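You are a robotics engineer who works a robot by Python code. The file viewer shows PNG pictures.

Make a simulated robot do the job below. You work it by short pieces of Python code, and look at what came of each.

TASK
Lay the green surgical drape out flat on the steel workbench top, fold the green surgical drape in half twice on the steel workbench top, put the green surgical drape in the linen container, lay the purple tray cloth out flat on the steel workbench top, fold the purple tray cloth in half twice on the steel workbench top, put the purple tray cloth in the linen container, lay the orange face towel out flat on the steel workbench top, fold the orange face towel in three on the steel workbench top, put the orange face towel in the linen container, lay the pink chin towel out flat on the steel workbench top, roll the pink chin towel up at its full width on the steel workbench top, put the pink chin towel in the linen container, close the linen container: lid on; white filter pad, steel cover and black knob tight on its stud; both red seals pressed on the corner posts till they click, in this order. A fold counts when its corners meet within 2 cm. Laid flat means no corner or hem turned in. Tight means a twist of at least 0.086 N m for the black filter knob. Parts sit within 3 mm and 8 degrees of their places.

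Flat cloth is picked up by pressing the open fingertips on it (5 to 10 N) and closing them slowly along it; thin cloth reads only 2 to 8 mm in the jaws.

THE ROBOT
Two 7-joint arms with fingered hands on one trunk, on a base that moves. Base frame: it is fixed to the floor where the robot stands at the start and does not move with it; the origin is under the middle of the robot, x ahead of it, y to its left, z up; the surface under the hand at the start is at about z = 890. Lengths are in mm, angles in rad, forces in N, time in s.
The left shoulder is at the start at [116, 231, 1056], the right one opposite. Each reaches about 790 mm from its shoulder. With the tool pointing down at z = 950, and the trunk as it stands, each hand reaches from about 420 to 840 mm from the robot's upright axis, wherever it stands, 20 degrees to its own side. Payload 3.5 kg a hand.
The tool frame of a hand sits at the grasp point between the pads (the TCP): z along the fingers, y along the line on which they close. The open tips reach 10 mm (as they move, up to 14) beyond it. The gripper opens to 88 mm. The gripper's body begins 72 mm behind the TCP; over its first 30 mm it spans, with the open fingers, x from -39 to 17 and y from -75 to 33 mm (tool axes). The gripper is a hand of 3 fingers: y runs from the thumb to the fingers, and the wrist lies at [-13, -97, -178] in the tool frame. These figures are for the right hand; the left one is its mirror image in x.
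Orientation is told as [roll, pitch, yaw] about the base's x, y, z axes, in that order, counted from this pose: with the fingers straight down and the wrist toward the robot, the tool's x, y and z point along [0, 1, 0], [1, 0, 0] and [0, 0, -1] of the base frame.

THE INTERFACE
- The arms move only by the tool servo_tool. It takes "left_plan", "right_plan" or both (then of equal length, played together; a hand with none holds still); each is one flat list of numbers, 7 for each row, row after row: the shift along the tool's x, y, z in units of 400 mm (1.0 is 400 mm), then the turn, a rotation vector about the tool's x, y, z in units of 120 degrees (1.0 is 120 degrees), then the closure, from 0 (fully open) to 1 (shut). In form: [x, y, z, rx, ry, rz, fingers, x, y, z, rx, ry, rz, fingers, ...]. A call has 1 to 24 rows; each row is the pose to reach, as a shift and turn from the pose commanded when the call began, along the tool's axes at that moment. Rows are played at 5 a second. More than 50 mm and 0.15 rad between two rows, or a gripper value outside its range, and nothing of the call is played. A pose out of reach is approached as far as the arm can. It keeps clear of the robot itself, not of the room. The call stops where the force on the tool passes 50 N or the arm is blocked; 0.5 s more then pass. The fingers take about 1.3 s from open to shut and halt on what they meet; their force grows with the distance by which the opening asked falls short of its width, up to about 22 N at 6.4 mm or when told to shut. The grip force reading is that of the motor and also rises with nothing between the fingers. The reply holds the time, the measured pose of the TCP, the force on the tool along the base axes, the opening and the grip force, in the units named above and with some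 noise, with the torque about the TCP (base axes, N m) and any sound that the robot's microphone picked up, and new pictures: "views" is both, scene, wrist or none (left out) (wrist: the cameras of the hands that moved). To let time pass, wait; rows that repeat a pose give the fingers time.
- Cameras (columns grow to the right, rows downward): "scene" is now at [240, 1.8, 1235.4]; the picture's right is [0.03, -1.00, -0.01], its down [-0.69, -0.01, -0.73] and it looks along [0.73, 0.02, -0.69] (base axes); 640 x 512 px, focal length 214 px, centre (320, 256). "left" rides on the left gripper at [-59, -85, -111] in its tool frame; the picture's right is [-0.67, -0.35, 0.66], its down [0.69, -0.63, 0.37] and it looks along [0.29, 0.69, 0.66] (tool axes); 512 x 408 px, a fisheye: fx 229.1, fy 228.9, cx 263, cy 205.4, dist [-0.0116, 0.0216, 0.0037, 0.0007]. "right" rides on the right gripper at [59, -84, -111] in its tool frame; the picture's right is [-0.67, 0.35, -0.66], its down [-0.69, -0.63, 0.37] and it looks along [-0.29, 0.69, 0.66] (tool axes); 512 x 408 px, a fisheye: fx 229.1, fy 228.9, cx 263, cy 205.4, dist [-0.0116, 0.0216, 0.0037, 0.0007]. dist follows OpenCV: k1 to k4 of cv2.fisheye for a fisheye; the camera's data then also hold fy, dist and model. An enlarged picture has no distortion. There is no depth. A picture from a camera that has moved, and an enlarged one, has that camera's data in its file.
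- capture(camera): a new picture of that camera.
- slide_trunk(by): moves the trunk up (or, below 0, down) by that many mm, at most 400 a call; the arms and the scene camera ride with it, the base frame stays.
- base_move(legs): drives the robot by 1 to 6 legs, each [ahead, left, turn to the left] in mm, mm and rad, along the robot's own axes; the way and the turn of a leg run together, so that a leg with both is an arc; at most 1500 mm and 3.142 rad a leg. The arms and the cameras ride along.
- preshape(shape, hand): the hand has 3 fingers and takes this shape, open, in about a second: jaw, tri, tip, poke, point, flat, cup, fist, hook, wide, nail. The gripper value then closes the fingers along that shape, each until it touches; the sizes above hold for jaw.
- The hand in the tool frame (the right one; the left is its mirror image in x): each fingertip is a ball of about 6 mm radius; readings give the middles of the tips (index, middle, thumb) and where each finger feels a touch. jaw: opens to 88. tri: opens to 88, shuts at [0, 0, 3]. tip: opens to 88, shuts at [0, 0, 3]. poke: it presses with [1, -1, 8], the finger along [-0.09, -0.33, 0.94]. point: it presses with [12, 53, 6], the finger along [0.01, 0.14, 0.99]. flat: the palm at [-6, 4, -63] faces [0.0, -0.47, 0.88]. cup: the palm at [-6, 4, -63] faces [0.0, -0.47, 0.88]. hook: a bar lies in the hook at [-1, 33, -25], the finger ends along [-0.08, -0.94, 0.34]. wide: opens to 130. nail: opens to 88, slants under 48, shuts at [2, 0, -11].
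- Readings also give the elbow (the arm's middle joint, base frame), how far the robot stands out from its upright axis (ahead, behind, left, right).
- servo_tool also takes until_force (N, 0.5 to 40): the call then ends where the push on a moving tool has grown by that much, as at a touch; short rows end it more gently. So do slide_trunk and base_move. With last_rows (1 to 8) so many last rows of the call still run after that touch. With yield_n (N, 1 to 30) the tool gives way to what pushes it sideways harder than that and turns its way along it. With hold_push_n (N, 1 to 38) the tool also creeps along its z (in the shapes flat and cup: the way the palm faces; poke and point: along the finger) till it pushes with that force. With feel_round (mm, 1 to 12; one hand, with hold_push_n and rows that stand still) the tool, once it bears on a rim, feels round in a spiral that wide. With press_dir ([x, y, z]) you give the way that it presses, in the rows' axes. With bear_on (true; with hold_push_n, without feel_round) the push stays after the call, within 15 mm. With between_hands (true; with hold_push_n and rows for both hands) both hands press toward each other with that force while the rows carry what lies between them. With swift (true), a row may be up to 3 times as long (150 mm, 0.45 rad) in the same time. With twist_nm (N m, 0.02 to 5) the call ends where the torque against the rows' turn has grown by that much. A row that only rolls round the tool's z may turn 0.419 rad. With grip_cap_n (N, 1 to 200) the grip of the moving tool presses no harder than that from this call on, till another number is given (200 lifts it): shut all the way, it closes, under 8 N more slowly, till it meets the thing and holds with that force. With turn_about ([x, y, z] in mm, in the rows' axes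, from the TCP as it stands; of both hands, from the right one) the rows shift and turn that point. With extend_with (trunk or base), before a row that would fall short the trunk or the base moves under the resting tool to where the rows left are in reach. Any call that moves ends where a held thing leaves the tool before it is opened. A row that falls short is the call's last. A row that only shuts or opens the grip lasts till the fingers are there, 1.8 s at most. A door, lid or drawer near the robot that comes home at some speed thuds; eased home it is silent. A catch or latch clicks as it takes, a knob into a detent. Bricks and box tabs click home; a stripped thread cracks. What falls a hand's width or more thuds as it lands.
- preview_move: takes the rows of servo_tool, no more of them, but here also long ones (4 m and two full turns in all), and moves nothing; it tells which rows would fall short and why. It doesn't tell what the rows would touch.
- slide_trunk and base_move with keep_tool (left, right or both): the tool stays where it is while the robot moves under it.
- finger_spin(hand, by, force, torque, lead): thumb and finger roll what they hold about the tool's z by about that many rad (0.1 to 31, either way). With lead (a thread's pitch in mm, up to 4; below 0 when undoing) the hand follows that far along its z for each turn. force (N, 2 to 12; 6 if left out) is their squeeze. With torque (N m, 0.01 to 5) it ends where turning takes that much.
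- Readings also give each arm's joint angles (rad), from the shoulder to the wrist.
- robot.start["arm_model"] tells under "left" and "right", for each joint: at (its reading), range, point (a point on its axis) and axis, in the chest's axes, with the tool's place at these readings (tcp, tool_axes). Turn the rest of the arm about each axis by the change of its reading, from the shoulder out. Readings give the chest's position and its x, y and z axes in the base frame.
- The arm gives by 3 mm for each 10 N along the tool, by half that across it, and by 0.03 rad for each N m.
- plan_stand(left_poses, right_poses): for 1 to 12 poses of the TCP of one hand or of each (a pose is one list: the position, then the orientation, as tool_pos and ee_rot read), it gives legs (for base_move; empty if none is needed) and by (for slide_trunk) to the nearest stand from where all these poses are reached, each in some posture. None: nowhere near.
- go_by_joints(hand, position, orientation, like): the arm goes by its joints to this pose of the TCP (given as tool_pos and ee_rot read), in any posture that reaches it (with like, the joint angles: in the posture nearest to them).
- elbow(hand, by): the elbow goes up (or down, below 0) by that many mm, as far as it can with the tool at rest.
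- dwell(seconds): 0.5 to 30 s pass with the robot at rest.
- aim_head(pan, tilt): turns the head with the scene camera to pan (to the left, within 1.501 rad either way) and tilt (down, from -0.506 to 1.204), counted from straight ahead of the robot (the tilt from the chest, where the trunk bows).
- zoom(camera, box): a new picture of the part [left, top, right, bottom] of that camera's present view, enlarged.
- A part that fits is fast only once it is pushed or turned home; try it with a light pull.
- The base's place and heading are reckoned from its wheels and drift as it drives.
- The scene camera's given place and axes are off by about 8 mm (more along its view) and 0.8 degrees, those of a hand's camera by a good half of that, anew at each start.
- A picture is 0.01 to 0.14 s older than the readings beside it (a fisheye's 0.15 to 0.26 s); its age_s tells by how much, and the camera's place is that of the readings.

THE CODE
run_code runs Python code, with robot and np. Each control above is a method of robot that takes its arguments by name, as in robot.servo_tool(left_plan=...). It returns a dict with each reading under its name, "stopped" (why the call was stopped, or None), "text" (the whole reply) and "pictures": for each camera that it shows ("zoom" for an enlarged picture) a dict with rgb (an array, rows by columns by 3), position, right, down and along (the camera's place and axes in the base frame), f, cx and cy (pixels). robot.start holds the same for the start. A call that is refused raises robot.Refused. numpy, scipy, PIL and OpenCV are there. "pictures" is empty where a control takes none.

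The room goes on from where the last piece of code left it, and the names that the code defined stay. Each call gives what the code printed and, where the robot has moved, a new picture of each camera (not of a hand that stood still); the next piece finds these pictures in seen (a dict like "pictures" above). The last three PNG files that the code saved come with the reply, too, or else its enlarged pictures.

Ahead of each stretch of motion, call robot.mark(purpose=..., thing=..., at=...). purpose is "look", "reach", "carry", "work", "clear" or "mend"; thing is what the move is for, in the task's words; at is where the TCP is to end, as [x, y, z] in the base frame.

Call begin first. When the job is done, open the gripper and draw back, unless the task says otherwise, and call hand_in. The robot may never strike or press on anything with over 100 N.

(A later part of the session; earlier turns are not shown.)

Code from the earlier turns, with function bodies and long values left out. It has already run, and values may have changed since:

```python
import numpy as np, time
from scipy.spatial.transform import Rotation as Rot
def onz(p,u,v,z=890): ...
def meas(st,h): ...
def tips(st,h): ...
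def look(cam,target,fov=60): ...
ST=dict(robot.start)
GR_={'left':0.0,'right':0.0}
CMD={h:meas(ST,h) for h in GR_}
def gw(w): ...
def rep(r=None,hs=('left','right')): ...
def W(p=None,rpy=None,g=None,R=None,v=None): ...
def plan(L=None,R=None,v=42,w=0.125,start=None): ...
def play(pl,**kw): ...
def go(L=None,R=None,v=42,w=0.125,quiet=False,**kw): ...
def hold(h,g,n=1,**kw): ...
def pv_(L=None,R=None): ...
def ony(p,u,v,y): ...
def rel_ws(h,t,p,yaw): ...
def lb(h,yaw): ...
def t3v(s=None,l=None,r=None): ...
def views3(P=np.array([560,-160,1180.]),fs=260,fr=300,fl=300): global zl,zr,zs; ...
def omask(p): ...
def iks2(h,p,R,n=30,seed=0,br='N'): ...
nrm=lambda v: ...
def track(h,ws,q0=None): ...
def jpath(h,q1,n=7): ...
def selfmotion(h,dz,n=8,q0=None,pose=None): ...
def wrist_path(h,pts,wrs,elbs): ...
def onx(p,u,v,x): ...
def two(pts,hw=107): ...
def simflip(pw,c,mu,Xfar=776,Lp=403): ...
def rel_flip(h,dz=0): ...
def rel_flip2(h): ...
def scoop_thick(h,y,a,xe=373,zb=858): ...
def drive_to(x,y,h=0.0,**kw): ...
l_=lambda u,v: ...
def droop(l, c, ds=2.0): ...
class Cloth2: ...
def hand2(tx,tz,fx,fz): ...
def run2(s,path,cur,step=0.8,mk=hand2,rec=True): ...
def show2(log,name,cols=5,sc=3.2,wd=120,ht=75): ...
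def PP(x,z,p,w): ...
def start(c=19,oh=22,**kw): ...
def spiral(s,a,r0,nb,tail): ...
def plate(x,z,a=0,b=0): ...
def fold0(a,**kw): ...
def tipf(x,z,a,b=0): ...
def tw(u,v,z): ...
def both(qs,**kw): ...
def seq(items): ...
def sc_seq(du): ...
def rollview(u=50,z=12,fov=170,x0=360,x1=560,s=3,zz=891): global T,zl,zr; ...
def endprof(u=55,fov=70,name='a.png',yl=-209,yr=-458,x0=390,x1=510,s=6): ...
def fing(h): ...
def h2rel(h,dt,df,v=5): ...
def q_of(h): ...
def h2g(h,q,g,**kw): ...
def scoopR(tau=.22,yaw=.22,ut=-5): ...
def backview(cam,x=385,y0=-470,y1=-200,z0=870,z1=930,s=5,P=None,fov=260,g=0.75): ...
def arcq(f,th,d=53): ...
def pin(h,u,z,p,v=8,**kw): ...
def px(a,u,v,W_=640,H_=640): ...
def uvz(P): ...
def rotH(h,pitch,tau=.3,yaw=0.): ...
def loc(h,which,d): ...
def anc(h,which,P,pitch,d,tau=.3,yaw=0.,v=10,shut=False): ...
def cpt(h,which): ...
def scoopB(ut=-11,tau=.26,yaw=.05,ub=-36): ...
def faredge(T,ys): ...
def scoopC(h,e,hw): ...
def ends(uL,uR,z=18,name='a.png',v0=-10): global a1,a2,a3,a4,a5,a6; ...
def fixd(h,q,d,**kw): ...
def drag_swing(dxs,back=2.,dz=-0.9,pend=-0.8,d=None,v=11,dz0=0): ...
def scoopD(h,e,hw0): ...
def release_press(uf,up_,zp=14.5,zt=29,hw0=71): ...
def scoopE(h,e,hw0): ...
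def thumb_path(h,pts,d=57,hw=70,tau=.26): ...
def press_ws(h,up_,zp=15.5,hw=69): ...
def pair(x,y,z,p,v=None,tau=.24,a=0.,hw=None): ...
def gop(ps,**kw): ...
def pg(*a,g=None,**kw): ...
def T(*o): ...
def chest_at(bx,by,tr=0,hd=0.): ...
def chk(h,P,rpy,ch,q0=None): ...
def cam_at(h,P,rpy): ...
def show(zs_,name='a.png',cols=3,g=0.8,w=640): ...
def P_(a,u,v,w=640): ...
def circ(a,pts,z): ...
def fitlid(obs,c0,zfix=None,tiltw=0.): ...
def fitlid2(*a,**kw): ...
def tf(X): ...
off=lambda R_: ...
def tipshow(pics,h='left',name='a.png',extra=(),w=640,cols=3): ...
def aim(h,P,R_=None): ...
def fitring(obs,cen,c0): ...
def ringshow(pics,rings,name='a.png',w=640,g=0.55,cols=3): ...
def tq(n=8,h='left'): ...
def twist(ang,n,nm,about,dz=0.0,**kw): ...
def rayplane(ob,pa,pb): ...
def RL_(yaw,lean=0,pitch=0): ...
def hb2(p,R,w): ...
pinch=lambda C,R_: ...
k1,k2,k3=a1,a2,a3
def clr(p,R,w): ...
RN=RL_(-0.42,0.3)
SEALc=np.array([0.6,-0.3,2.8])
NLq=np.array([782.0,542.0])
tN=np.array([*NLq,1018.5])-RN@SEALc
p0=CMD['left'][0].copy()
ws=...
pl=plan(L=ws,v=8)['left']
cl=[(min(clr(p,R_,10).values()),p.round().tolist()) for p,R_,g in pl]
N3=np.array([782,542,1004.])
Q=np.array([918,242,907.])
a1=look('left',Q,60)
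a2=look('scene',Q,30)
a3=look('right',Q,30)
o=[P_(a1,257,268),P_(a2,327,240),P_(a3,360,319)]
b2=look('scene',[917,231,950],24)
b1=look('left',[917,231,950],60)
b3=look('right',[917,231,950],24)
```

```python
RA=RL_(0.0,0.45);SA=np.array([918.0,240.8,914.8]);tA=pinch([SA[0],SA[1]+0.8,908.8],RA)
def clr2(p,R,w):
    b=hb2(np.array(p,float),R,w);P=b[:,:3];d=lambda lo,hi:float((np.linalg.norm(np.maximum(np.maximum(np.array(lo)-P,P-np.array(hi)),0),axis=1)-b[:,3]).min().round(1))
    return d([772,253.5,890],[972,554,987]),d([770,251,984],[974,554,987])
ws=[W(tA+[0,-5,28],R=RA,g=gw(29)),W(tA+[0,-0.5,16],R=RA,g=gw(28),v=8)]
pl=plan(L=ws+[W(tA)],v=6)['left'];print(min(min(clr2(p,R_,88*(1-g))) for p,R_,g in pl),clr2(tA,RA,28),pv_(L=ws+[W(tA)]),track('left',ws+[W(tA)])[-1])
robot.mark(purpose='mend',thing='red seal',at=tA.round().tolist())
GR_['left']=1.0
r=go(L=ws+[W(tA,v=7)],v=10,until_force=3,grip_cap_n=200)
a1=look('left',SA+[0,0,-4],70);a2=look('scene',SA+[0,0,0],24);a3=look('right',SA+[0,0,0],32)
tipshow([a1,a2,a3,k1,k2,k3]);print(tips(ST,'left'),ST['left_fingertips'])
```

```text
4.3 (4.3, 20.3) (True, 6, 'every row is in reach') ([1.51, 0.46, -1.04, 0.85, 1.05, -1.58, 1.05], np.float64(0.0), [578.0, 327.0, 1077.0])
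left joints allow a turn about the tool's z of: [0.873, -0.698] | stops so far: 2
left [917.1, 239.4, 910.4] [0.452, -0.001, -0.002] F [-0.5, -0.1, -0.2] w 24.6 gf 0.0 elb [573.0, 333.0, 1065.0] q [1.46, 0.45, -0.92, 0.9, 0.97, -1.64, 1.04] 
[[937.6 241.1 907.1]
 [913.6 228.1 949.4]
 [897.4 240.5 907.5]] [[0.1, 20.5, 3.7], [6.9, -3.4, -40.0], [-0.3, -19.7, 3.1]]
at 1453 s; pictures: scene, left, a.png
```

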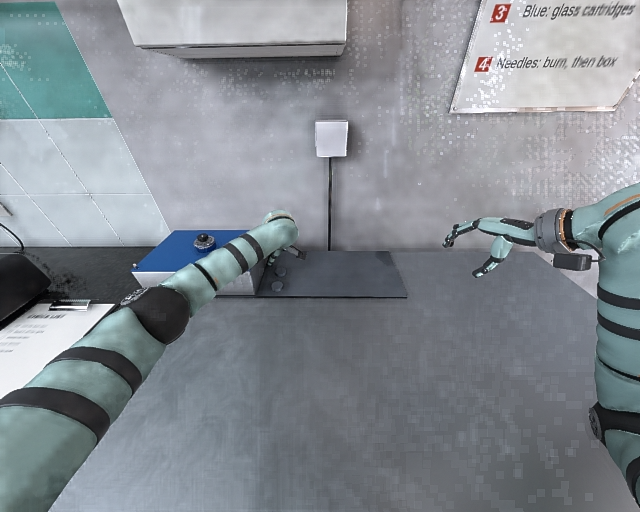

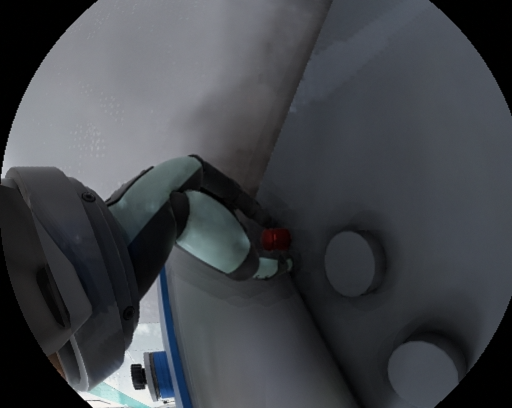

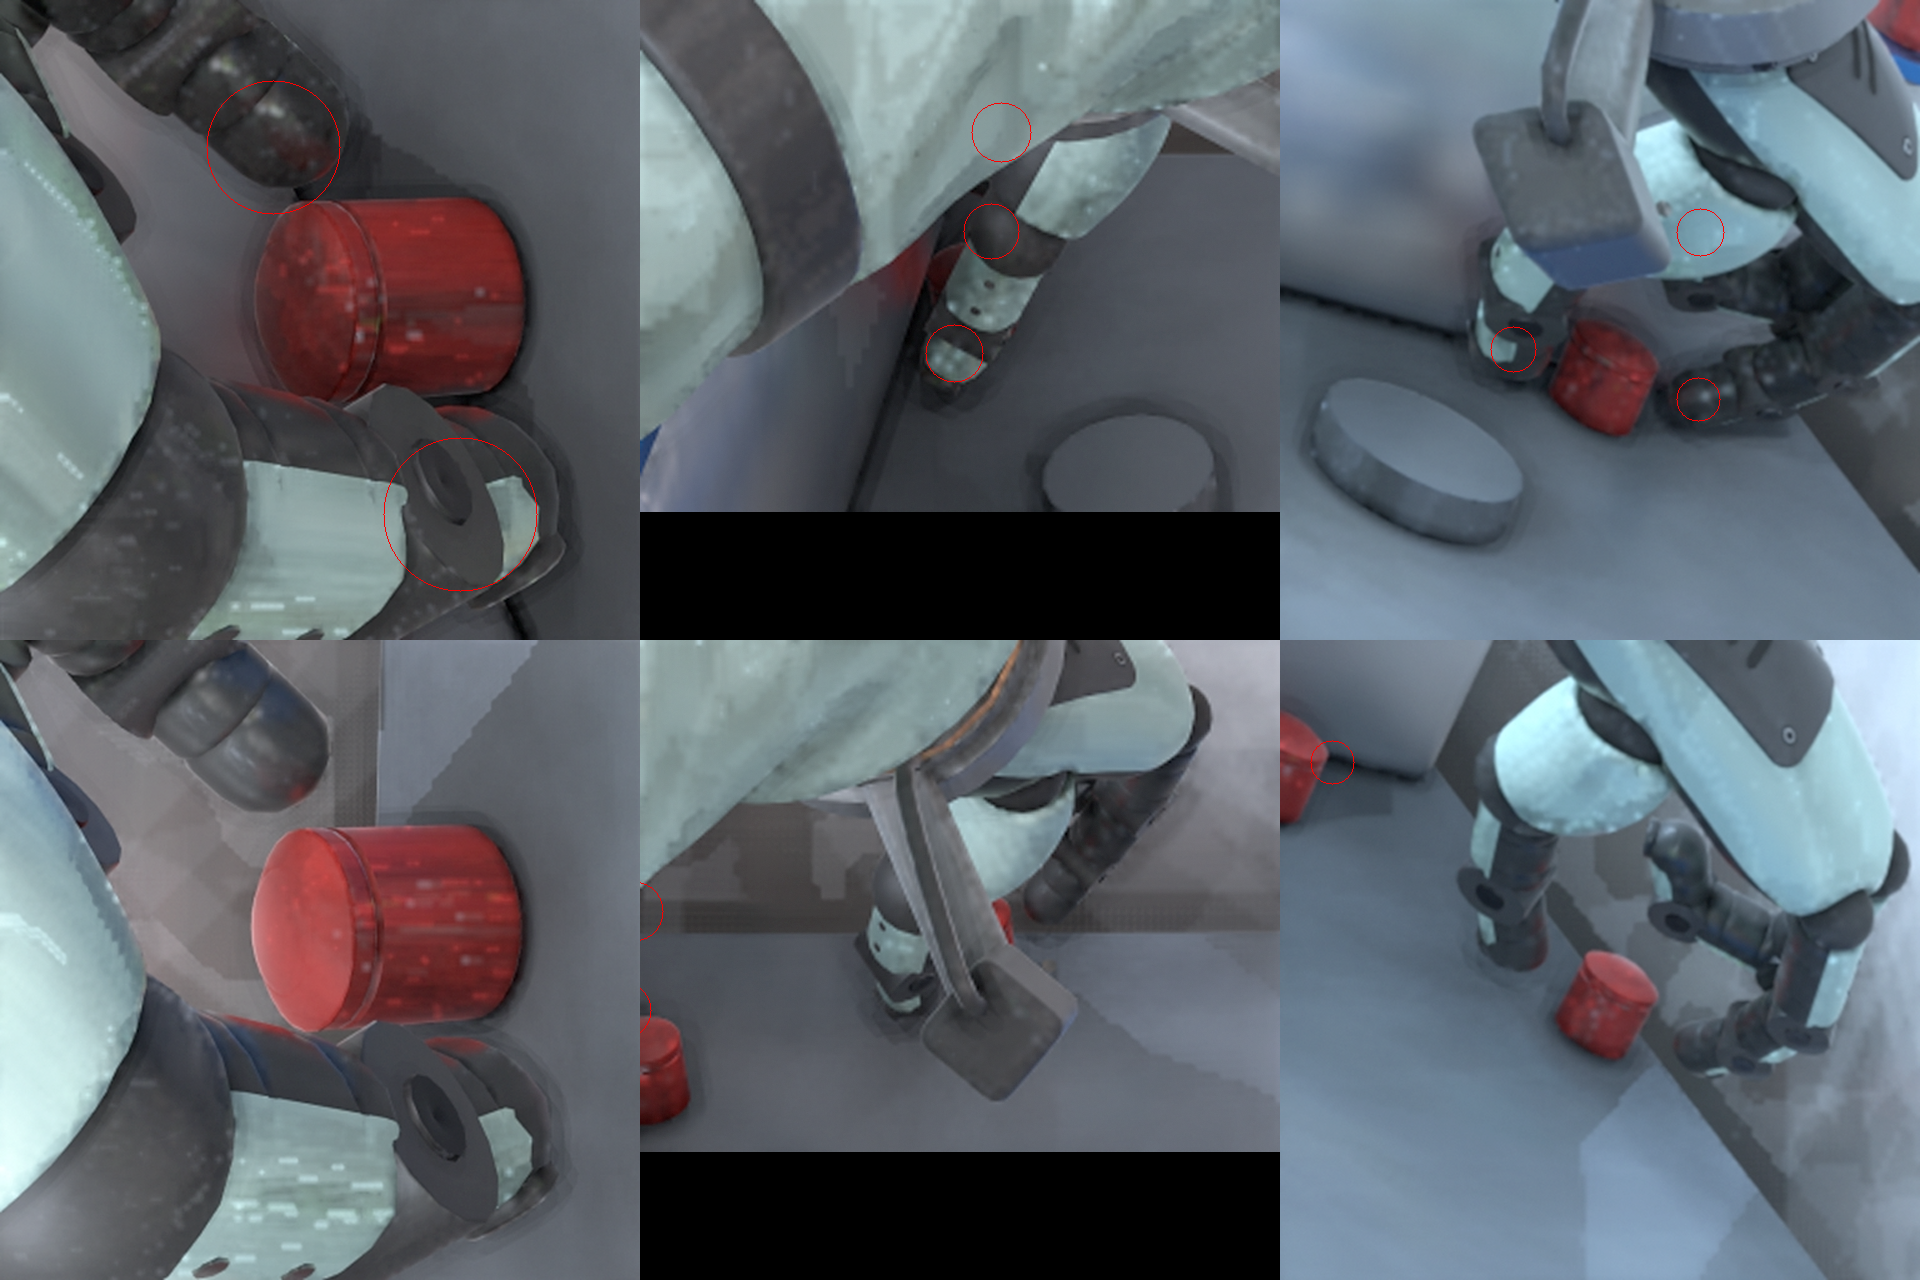

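```python
c0=CMD['left'][0]+[0.3,0.2,2.0]
r=play({'left':[(c0,RA,gw(21)),(c0,RA,gw(21))]});rep(r,['left'])
a1=look('left',SA+[0,0,-4],70);a2=look('scene',SA+[0,0,0],24);a3=look('right',SA+[0,0,0],32)
tipshow([a1,a2,a3],extra=[[*SA[:2],z] for z in (914.8,909,899)]);print(tips(ST,'left'),ST['left_fingertips'])
```

```text
left joints allow a turn about the tool's z of: [0.873, -0.698] | stops so far: 2
left [916.6, 239.5, 913.0] [0.449, -0.002, -0.003] F [-0.5, 0.2, 0.6] w 19.1 gf 3.8 elb [575.0, 329.0, 1066.0] q [1.46, 0.45, -0.92, 0.9, 0.97, -1.64, 1.04] {'left_touch': [[-0.5, 6.8, 1.8], None, [1.3, -7.6, 1.0]]}
[[928.7 240.  909.7]
 [913.8 228.9 952.6]
 [902.8 240.5 911.7]] [[-1.0, 12.1, 3.2], [7.6, -2.7, -40.3], [0.3, -13.8, 1.6]]
at 1453 s; pictures: scene, left, a.png
```

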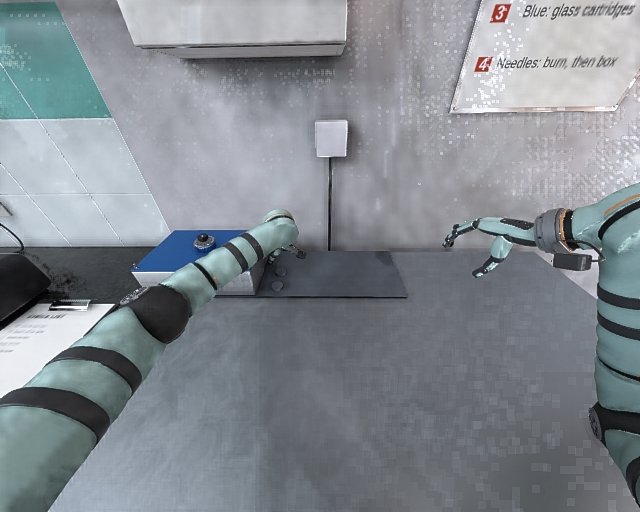

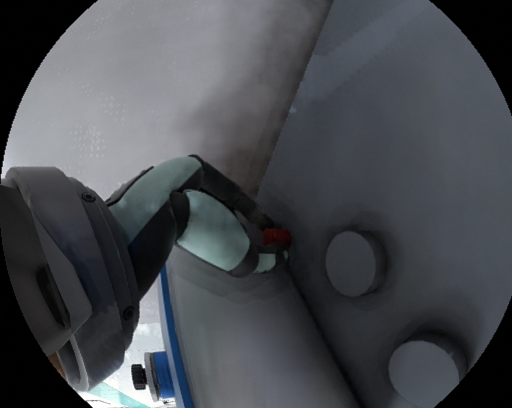

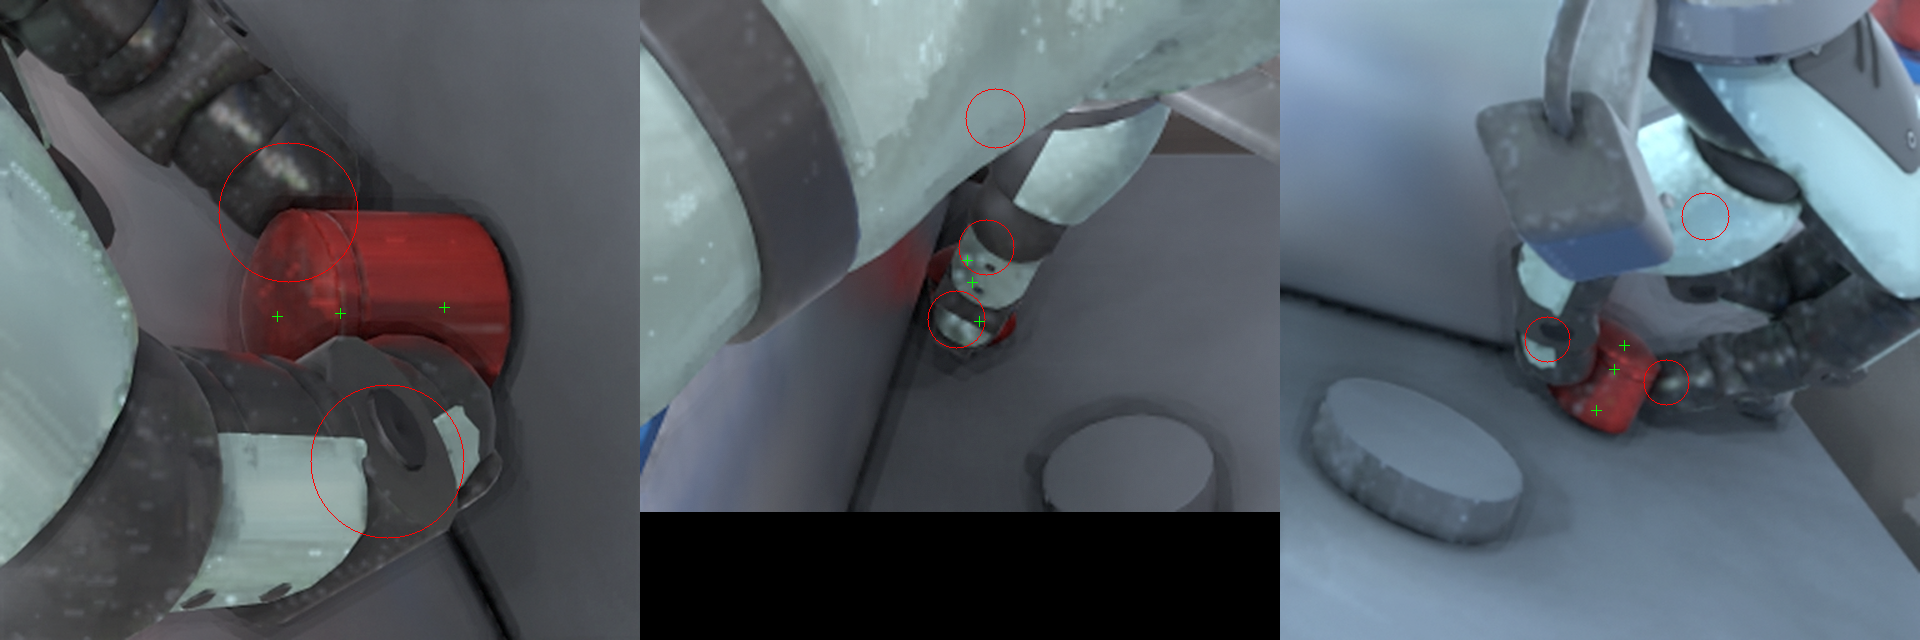

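```python
c0=CMD['left'][0].copy();c1=c0+[0.3,0.3,-1.9]
r=play({'left':[(c0,RA,gw(27)),(c1,RA,gw(27)),(c1,RA,gw(27)),(c1,RA,1.0)]},grip_cap_n=7.5);rep(r,['left']);print(ST['left_fingertips'])
k1=look('left',SA+[0,0,-4],70);k2=look('scene',SA+[0,0,0],24);k3=look('right',SA+[0,0,0],32)
def lat(r):
    R_=meas(ST,'left')[1];ax=np.cross(R_[:,1],[0,0,1]);t=r['left_touch'];f=r['left_fingertips']
    return [None if t[i] is None else (round(float((R_@(np.array(t[i])-f[i]))@ax),1),round(float((meas(ST,'left')[0]+R_@np.array(t[i]))[2]),1)) for i in (0,2)]
print(lat(r))
r=hold('left',1.0,3,grip_cap_n=13);print(lat(r),ST['left_fingertips'])
a1=look('left',SA+[0,0,-4],70);a2=look('scene',SA+[0,0,0],24);a3=look('right',SA+[0,0,0],32)
tipshow([k1,k2,k3,a1,a2,a3],extra=[[*SA[:2],z] for z in (914.8,909,899)])
```

```text
left joints allow a turn about the tool's z of: [0.873, -0.698] | stops so far: 2
left [917.8, 238.0, 910.8] [0.451, -0.001, -0.004] F [0.3, 0.2, 0.4] w 10.1 gf 8.1 elb [572.0, 329.0, 1063.0] q [1.46, 0.45, -0.92, 0.9, 0.96, -1.63, 1.04] {'left_touch': [[-1.5, 8.1, 3.3], None, [0.5, -7.2, 2.1]]}
[[-0.6, 10.4, 3.5], [6.4, -3.0, -45.5], [0.2, -10.9, 1.2]]
[(0.9, 907.2), (-0.7, 909.1)]
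left joints allow a turn about the tool's z of: [0.873, -0.698] | stops so far: 2
left [917.8, 238.2, 911.1] [0.451, -0.001, -0.004] F [-1.2, 0.0, 0.9] w 8.0 gf 13.3 elb [572.0, 329.0, 1063.0] q [1.46, 0.45, -0.92, 0.89, 0.96, -1.63, 1.04] {'left_touch': [[-1.7, 8.9, 4.3], None, [0.3, -6.1, 3.2]]}
[(-0.6, 906.5), (-0.9, 908.3)] [[-2.0, 10.8, 3.6], [7.1, -1.0, -48.6], [-0.3, -9.3, 2.3]]
at 1457 s; pictures: scene, left, a.png
```

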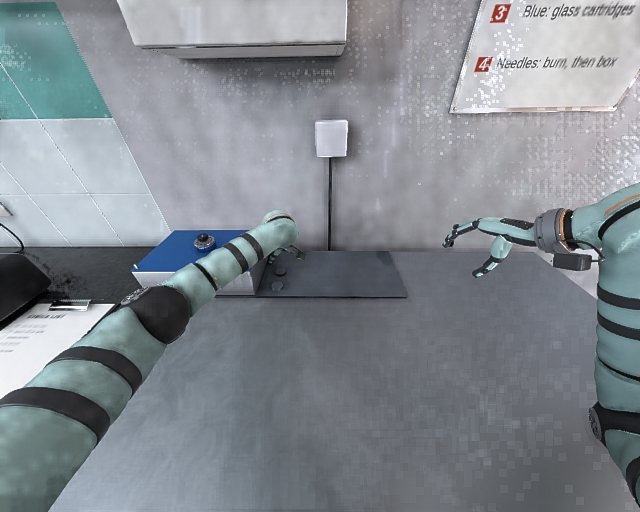

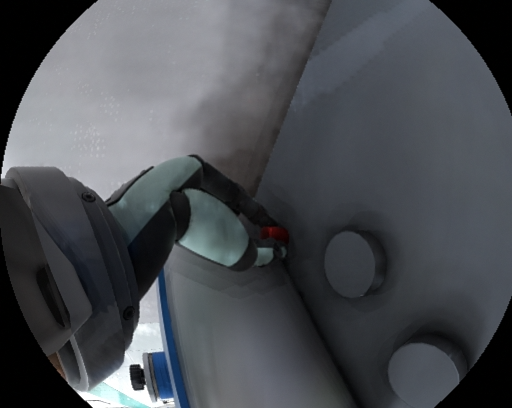

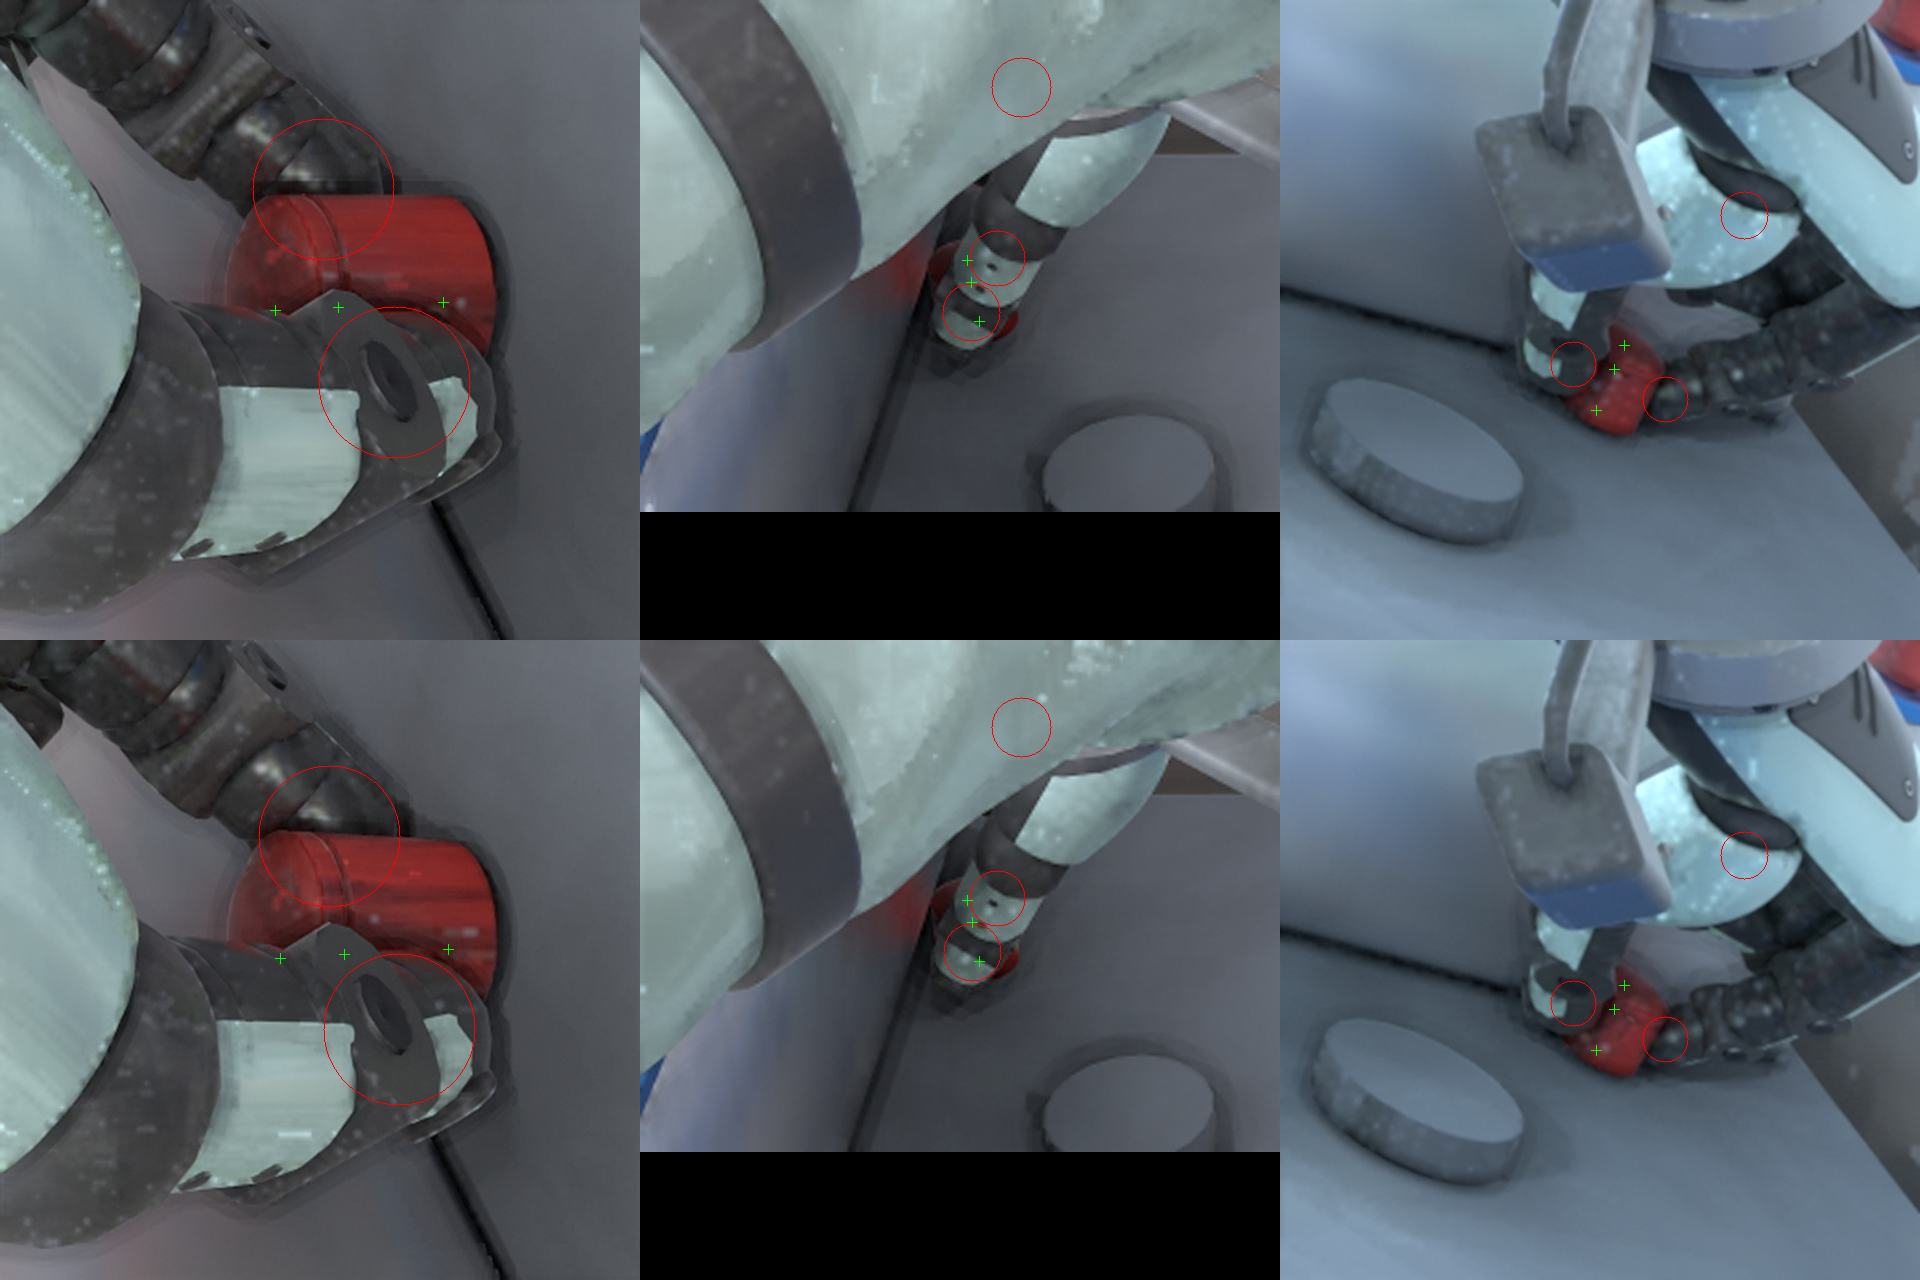

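```python
robot.mark(purpose='carry',thing='red seal',at=[781,541,1000])
RN=RL_(-0.42,0.45);SEALc=np.array([-0.5,1.0,3.2]);tN=np.array([782.5,542.5,1018.0])-RN@SEALc
p0=CMD['left'][0].copy()
r=go(L=[W(p0+[0,-3,12])],v=6);print(lat(r) if r.get('left_touch') else None)
b1=look('left',meas(ST,'left')[0],70)
ws=[W(p0+[-8,-12,98],v=26),W([850,275,1048],R=RL_(-0.15,0.45),v=32),W([792,420,1050],R=RL_(-0.3,0.45),v=34),W(tN+[0,-18,14],R=RN,v=26),W(tN,v=12)]
print(pv_(L=ws),track('left',ws)[-1])
if not r['stopped'] and ST['left_grip_width']>6.5 and r.get('left_touch') and all(x is not None and abs(x[0])<1.8 for x in lat(r)):
    r=go(L=ws,v=34)
    a1=look('left',N3,60);a2=look('scene',N3,24);a3=look('right',N3,20)
    show([a1,a2,a3,b1],g=0.7);print(tips(ST,'left'),ST['left_fingertips'])
else: show([a1,b1],g=0.7)
```

```text
left joints allow a turn about the tool's z of: [0.873, -0.698] | stops so far: 2
left [917.2, 237.6, 923.5] [0.451, -0.001, -0.004] F [0.1, 0.3, 0.0] w 8.4 gf 12.9 elb [575.0, 327.0, 1069.0] q [1.48, 0.45, -0.9, 0.9, 0.98, -1.66, 1.04] {'left_touch': [[-2.0, 8.1, 3.1], None, [-0.9, -5.8, 3.5]]}
[(0.2, 919.8), (-0.4, 920.0)]
(True, 18, 'every row is in reach') ([1.18, 1.6, -0.88, 1.6, 1.66, -1.1, 0.15], np.float64(0.0), [386.0, 582.0, 1164.0])
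left joints allow a turn about the tool's z of: [1.92, -2.967] | stops so far: 2
left [780.8, 541.4, 1020.5] [0.451, -0.005, -0.418] F [0.1, -0.1, -0.3] w 8.7 gf 12.8 elb [400.0, 576.0, 1080.0] q [0.79, 1.32, -0.18, 1.6, 1.54, -1.5, 0.18] {'left_touch': [[-2.3, 8.2, 3.8], None, [-2.2, -6.5, 2.3]]}
[[ 790.6  536.8 1016.4]
 [ 773.7  528.4 1067.3]
 [ 771.   544.2 1017.2]] [[-2.0, 10.8, 3.6], [7.1, -1.0, -48.6], [-2.7, -10.1, 2.3]]
at 1463 s; pictures: scene, left, a.png
```

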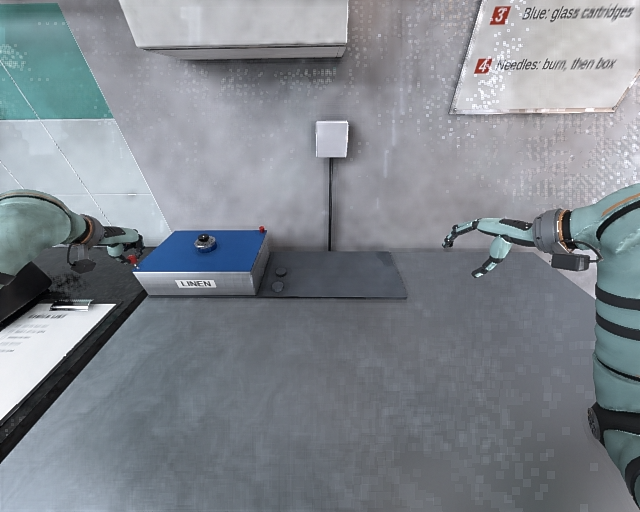

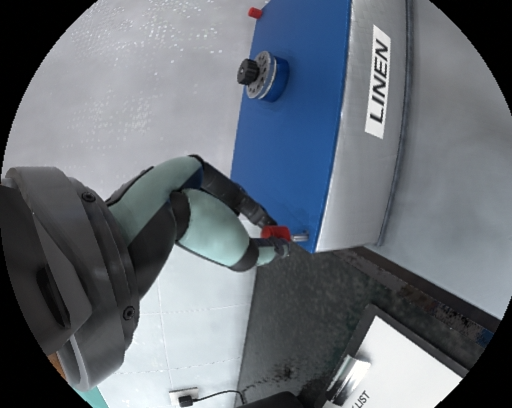

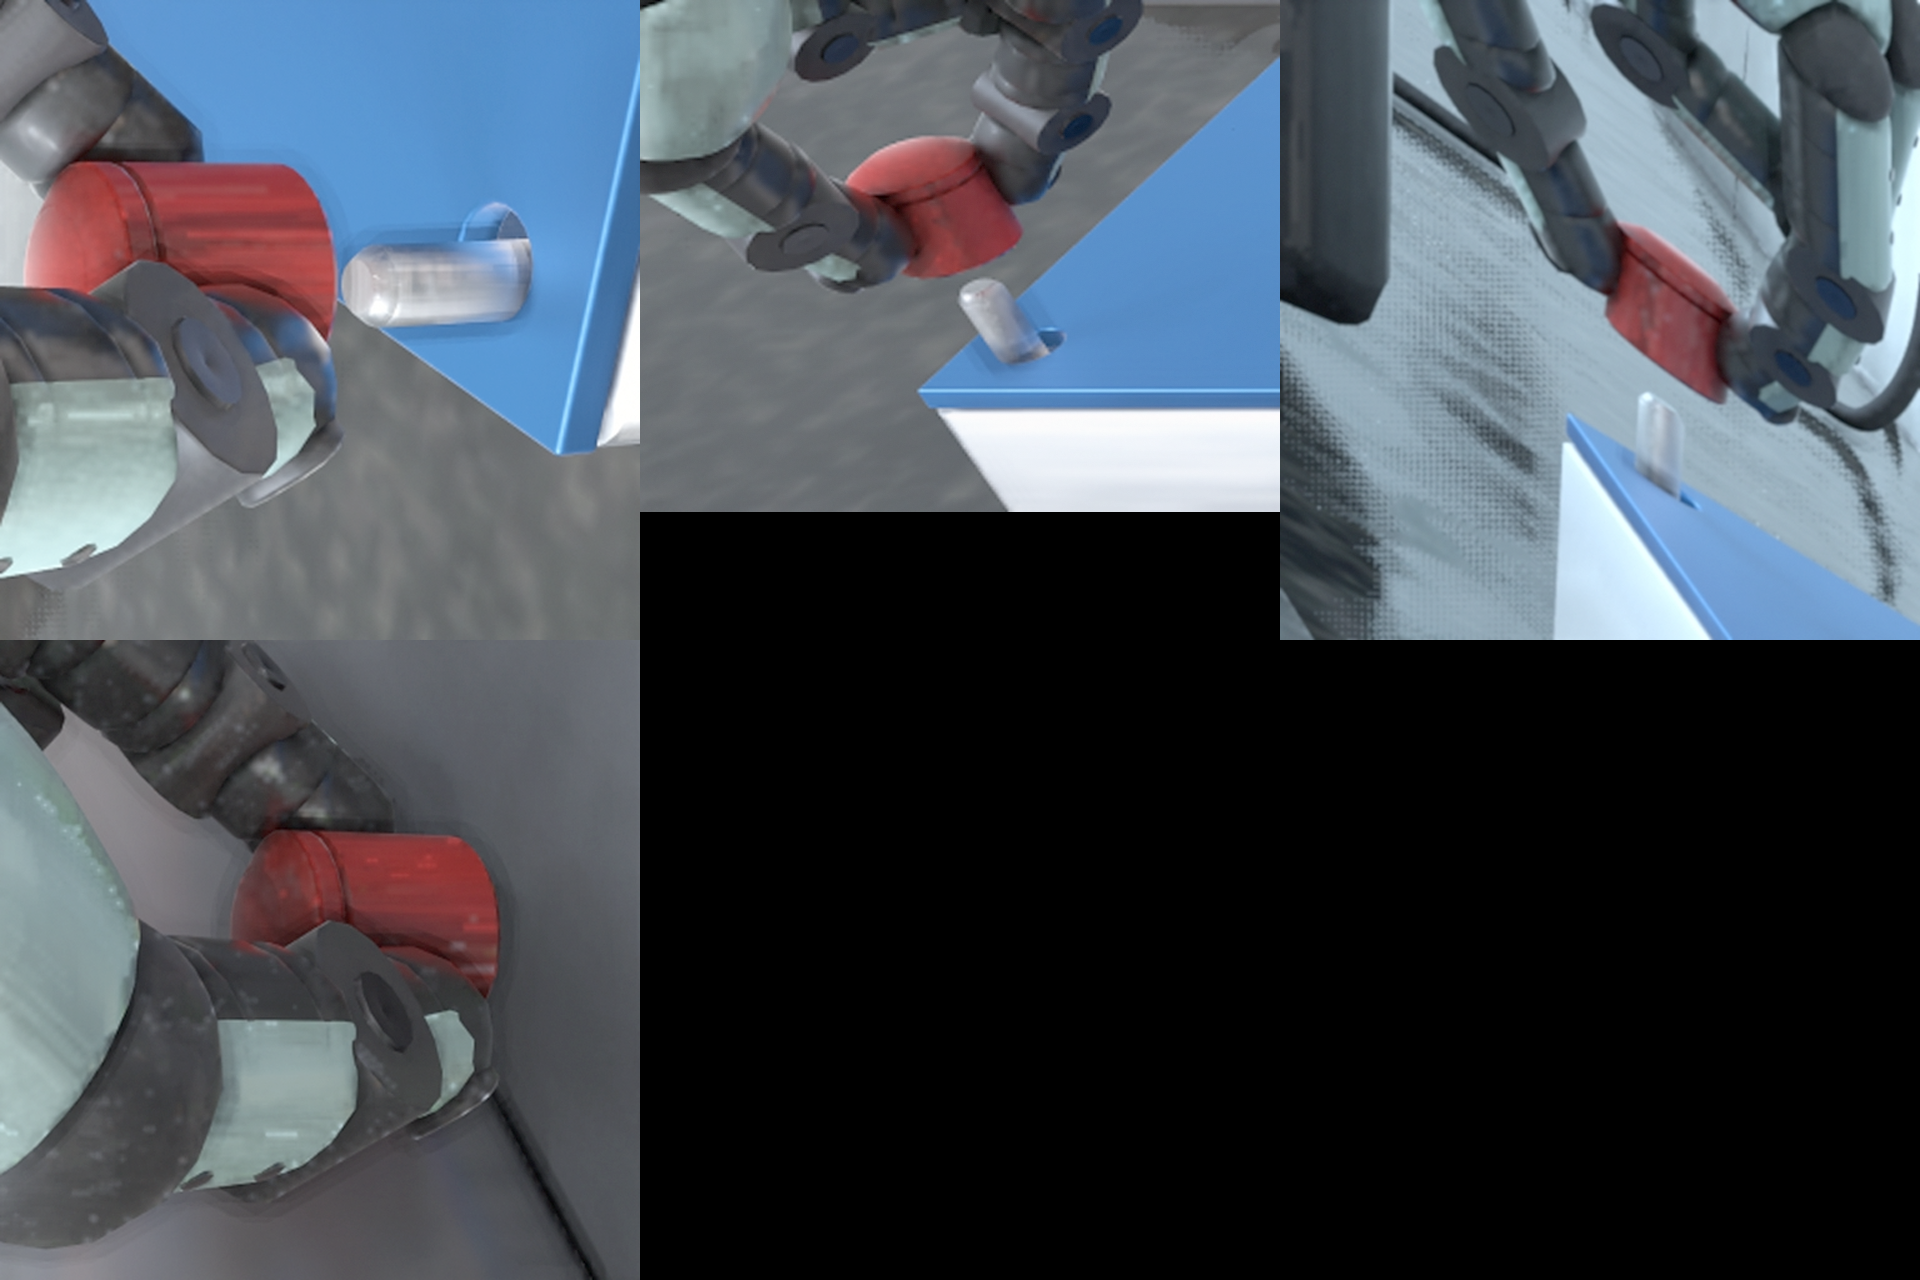

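```python
c0=CMD['left'][0].copy();D=Rot.from_rotvec([0,-0.06,0]).as_matrix();piv=c0+[0.5,0,-12.5]
RN2=D@RN;c1=piv+D@(c0-piv)+[-0.6,1.2,-5]
r=go(L=[W(c1,R=RN2)],v=2.5,w=0.03,grip_cap_n=16)
a1=look('left',N3,60);a2=look('scene',N3,24);a3=look('right',N3,20)
show([a1,a2,a3],g=0.7);print(tips(ST,'left'),ST['left_fingertips'],lat(r))
```

```text
left joints allow a turn about the tool's z of: [4.189, -2.967] | stops so far: 2
left [780.3, 543.6, 1014.3] [0.475, -0.059, -0.421] F [0.1, -0.1, 0.7] w 8.5 gf 15.7 elb [390.0, 581.0, 1072.0] q [0.71, 1.32, -0.13, 1.65, 1.47, -1.41, 0.16] {'left_touch': [[-2.1, 6.4, 2.2], None, [-3.6, -7.3, 2.7]]}
[[ 789.9  540.1 1011.5]
 [ 770.4  530.6 1060.6]
 [ 769.4  546.4 1009. ]] [[-0.9, 10.0, 3.4], [7.1, -1.0, -48.6], [-3.8, -11.4, 3.3]] [(1.6, 1011.8), (0.1, 1009.8)]
at 1464 s; pictures: scene, left, a.png
```

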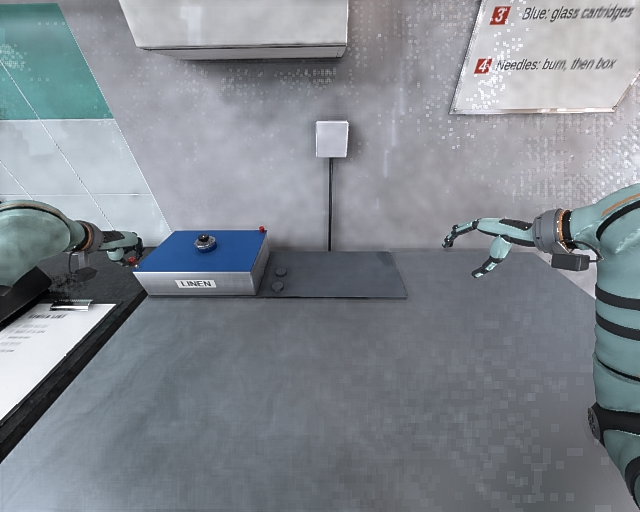

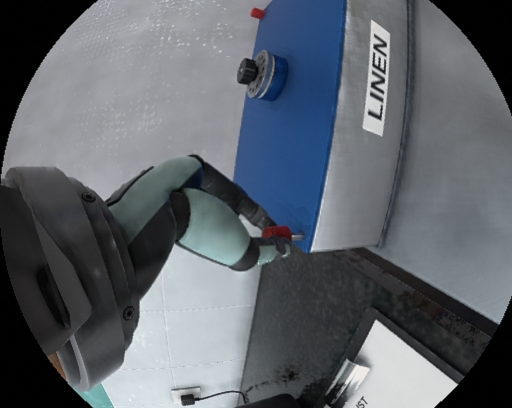

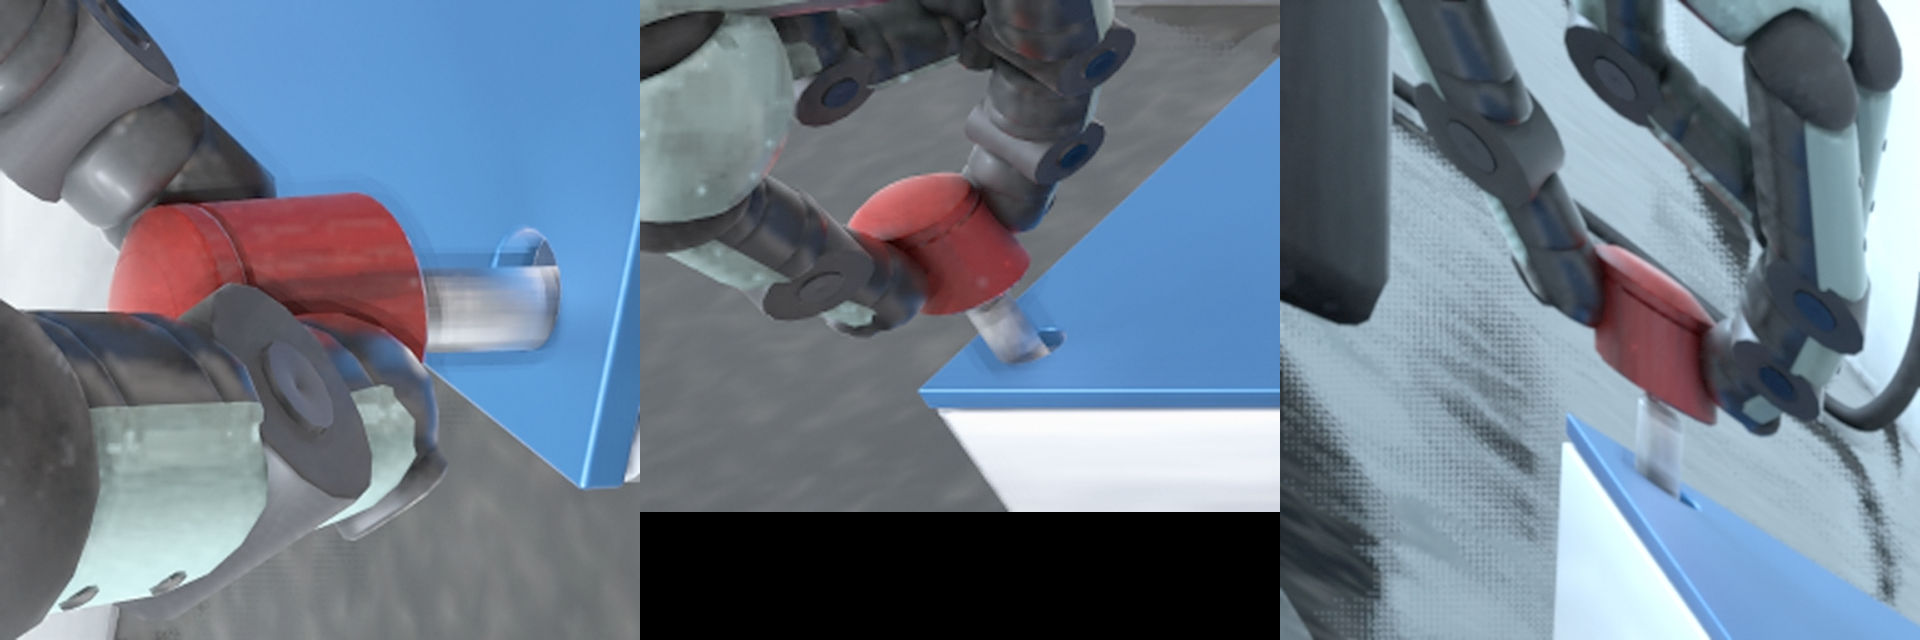

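```python
robot.mark(purpose='work',thing='red seal',at=[781,544,998])
c0=CMD['left'][0].copy()
r=go(L=[W(c0+[0.7,0.8,-1.5],R=RN2),W(c0+[0.7,0.9,-16.5],R=RN2)],v=2,until_force=5)
N4=np.array([782,542,996.])
a1=look('left',N4,60);a2=look('scene',N4,24);a3=look('right',N4,20)
show([a1,a2,a3],g=0.7);print(tips(ST,'left'),ST['left_fingertips'])
```

```text
left joints allow a turn about the tool's z of: [4.189, -2.967] | stops so far: 2
left [779.2, 543.2, 1000.0] [0.475, -0.059, -0.421] F [-0.2, 0.0, 3.7] w 8.4 gf 15.9 elb [385.0, 582.0, 1066.0] q [0.68, 1.31, -0.13, 1.65, 1.44, -1.38, 0.15] {'left_touch': [[-2.1, 7.2, 3.3], None, [-1.4, -7.0, 3.1]]}
[[ 788.2  539.1  997. ]
 [ 769.3  530.2 1046.3]
 [ 769.7  548.6  995.5]] [[-1.7, 9.7, 3.2], [7.1, -1.0, -48.6], [-0.8, -11.1, 3.9]]
at 1466 s; pictures: scene, left, a.png
```

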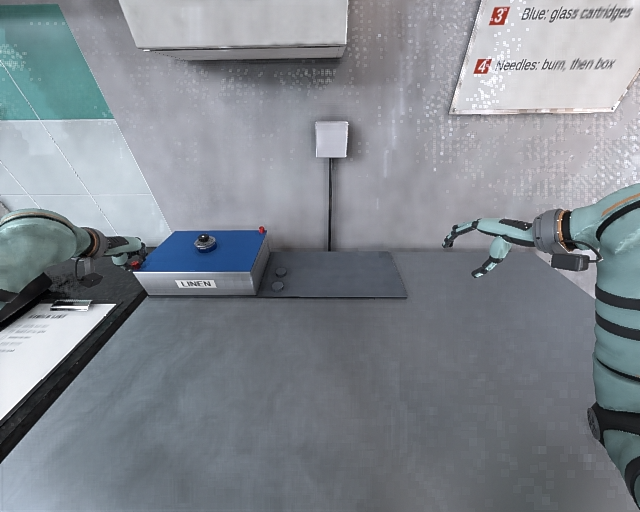

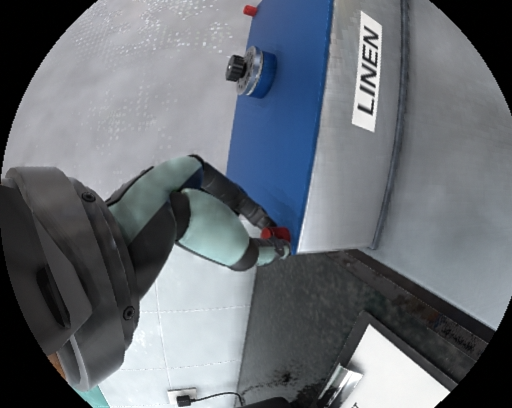

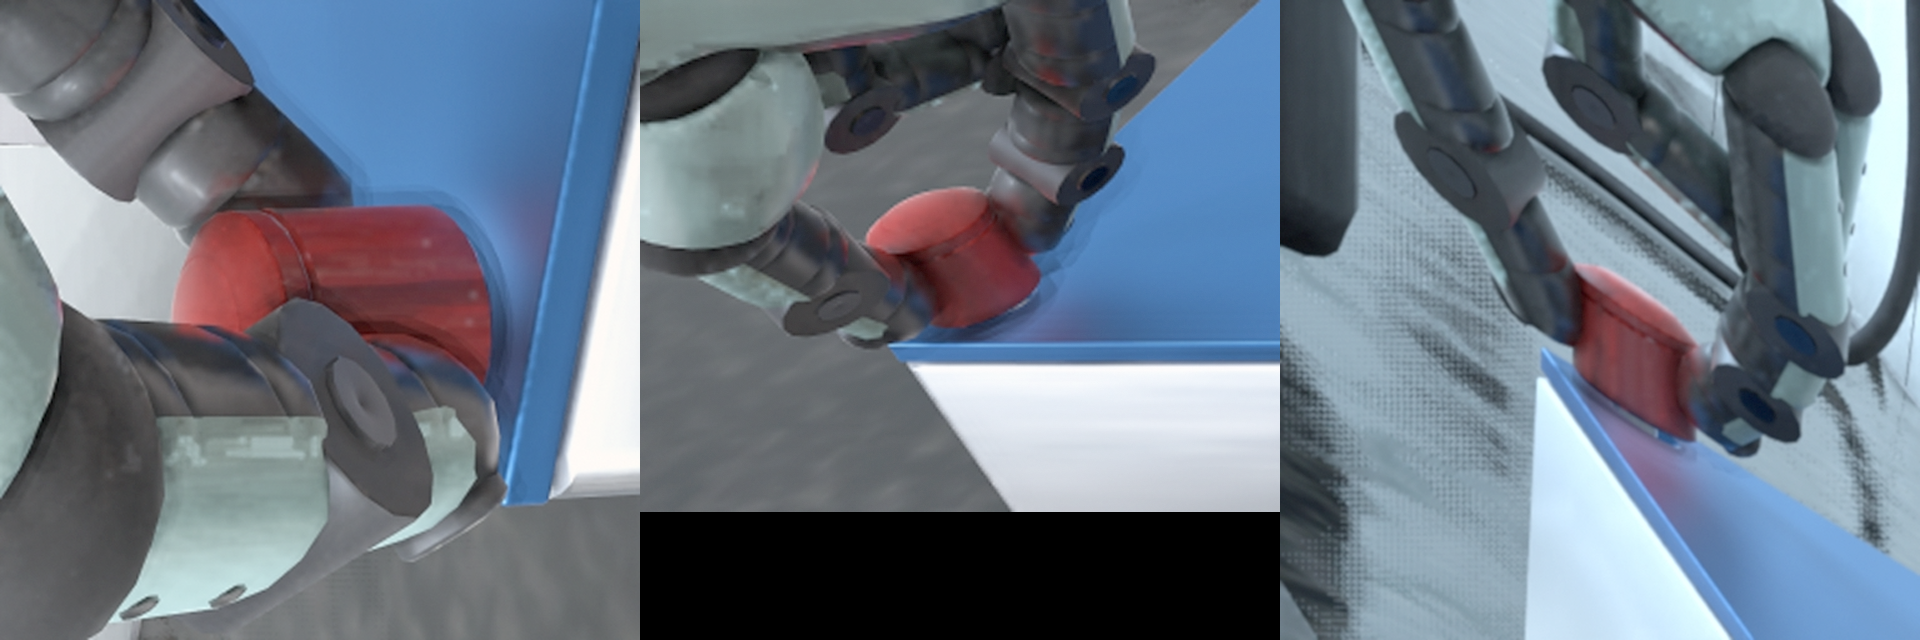

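```python
c0=CMD['left'][0].copy()
pl={'left':[(c0+[0,0,-0.8*i],RN2,1.0) for i in range(1,13)]}
r=play(pl,until_force=14,grip_cap_n=200);rep(r,['left'])
a1=look('left',N4,60);a2=look('scene',N4,24);a3=look('right',N4,20)
show([a1,a2,a3],g=0.7)
```

```text
left joints allow a turn about the tool's z of: [4.189, -2.967] | heard: snap | stops so far: 2
left [779.2, 540.7, 996.0] [0.479, -0.063, -0.42] F [-1.0, 0.9, 15.4] w 8.4 gf 22.4 elb [388.0, 583.0, 1062.0] q [0.67, 1.3, -0.14, 1.65, 1.42, -1.36, 0.16] {'left_touch': [[-0.4, 8.3, 4.1], None, [0.8, -6.5, 1.7]]}
at 1469 s; pictures: scene, left, a.png
```

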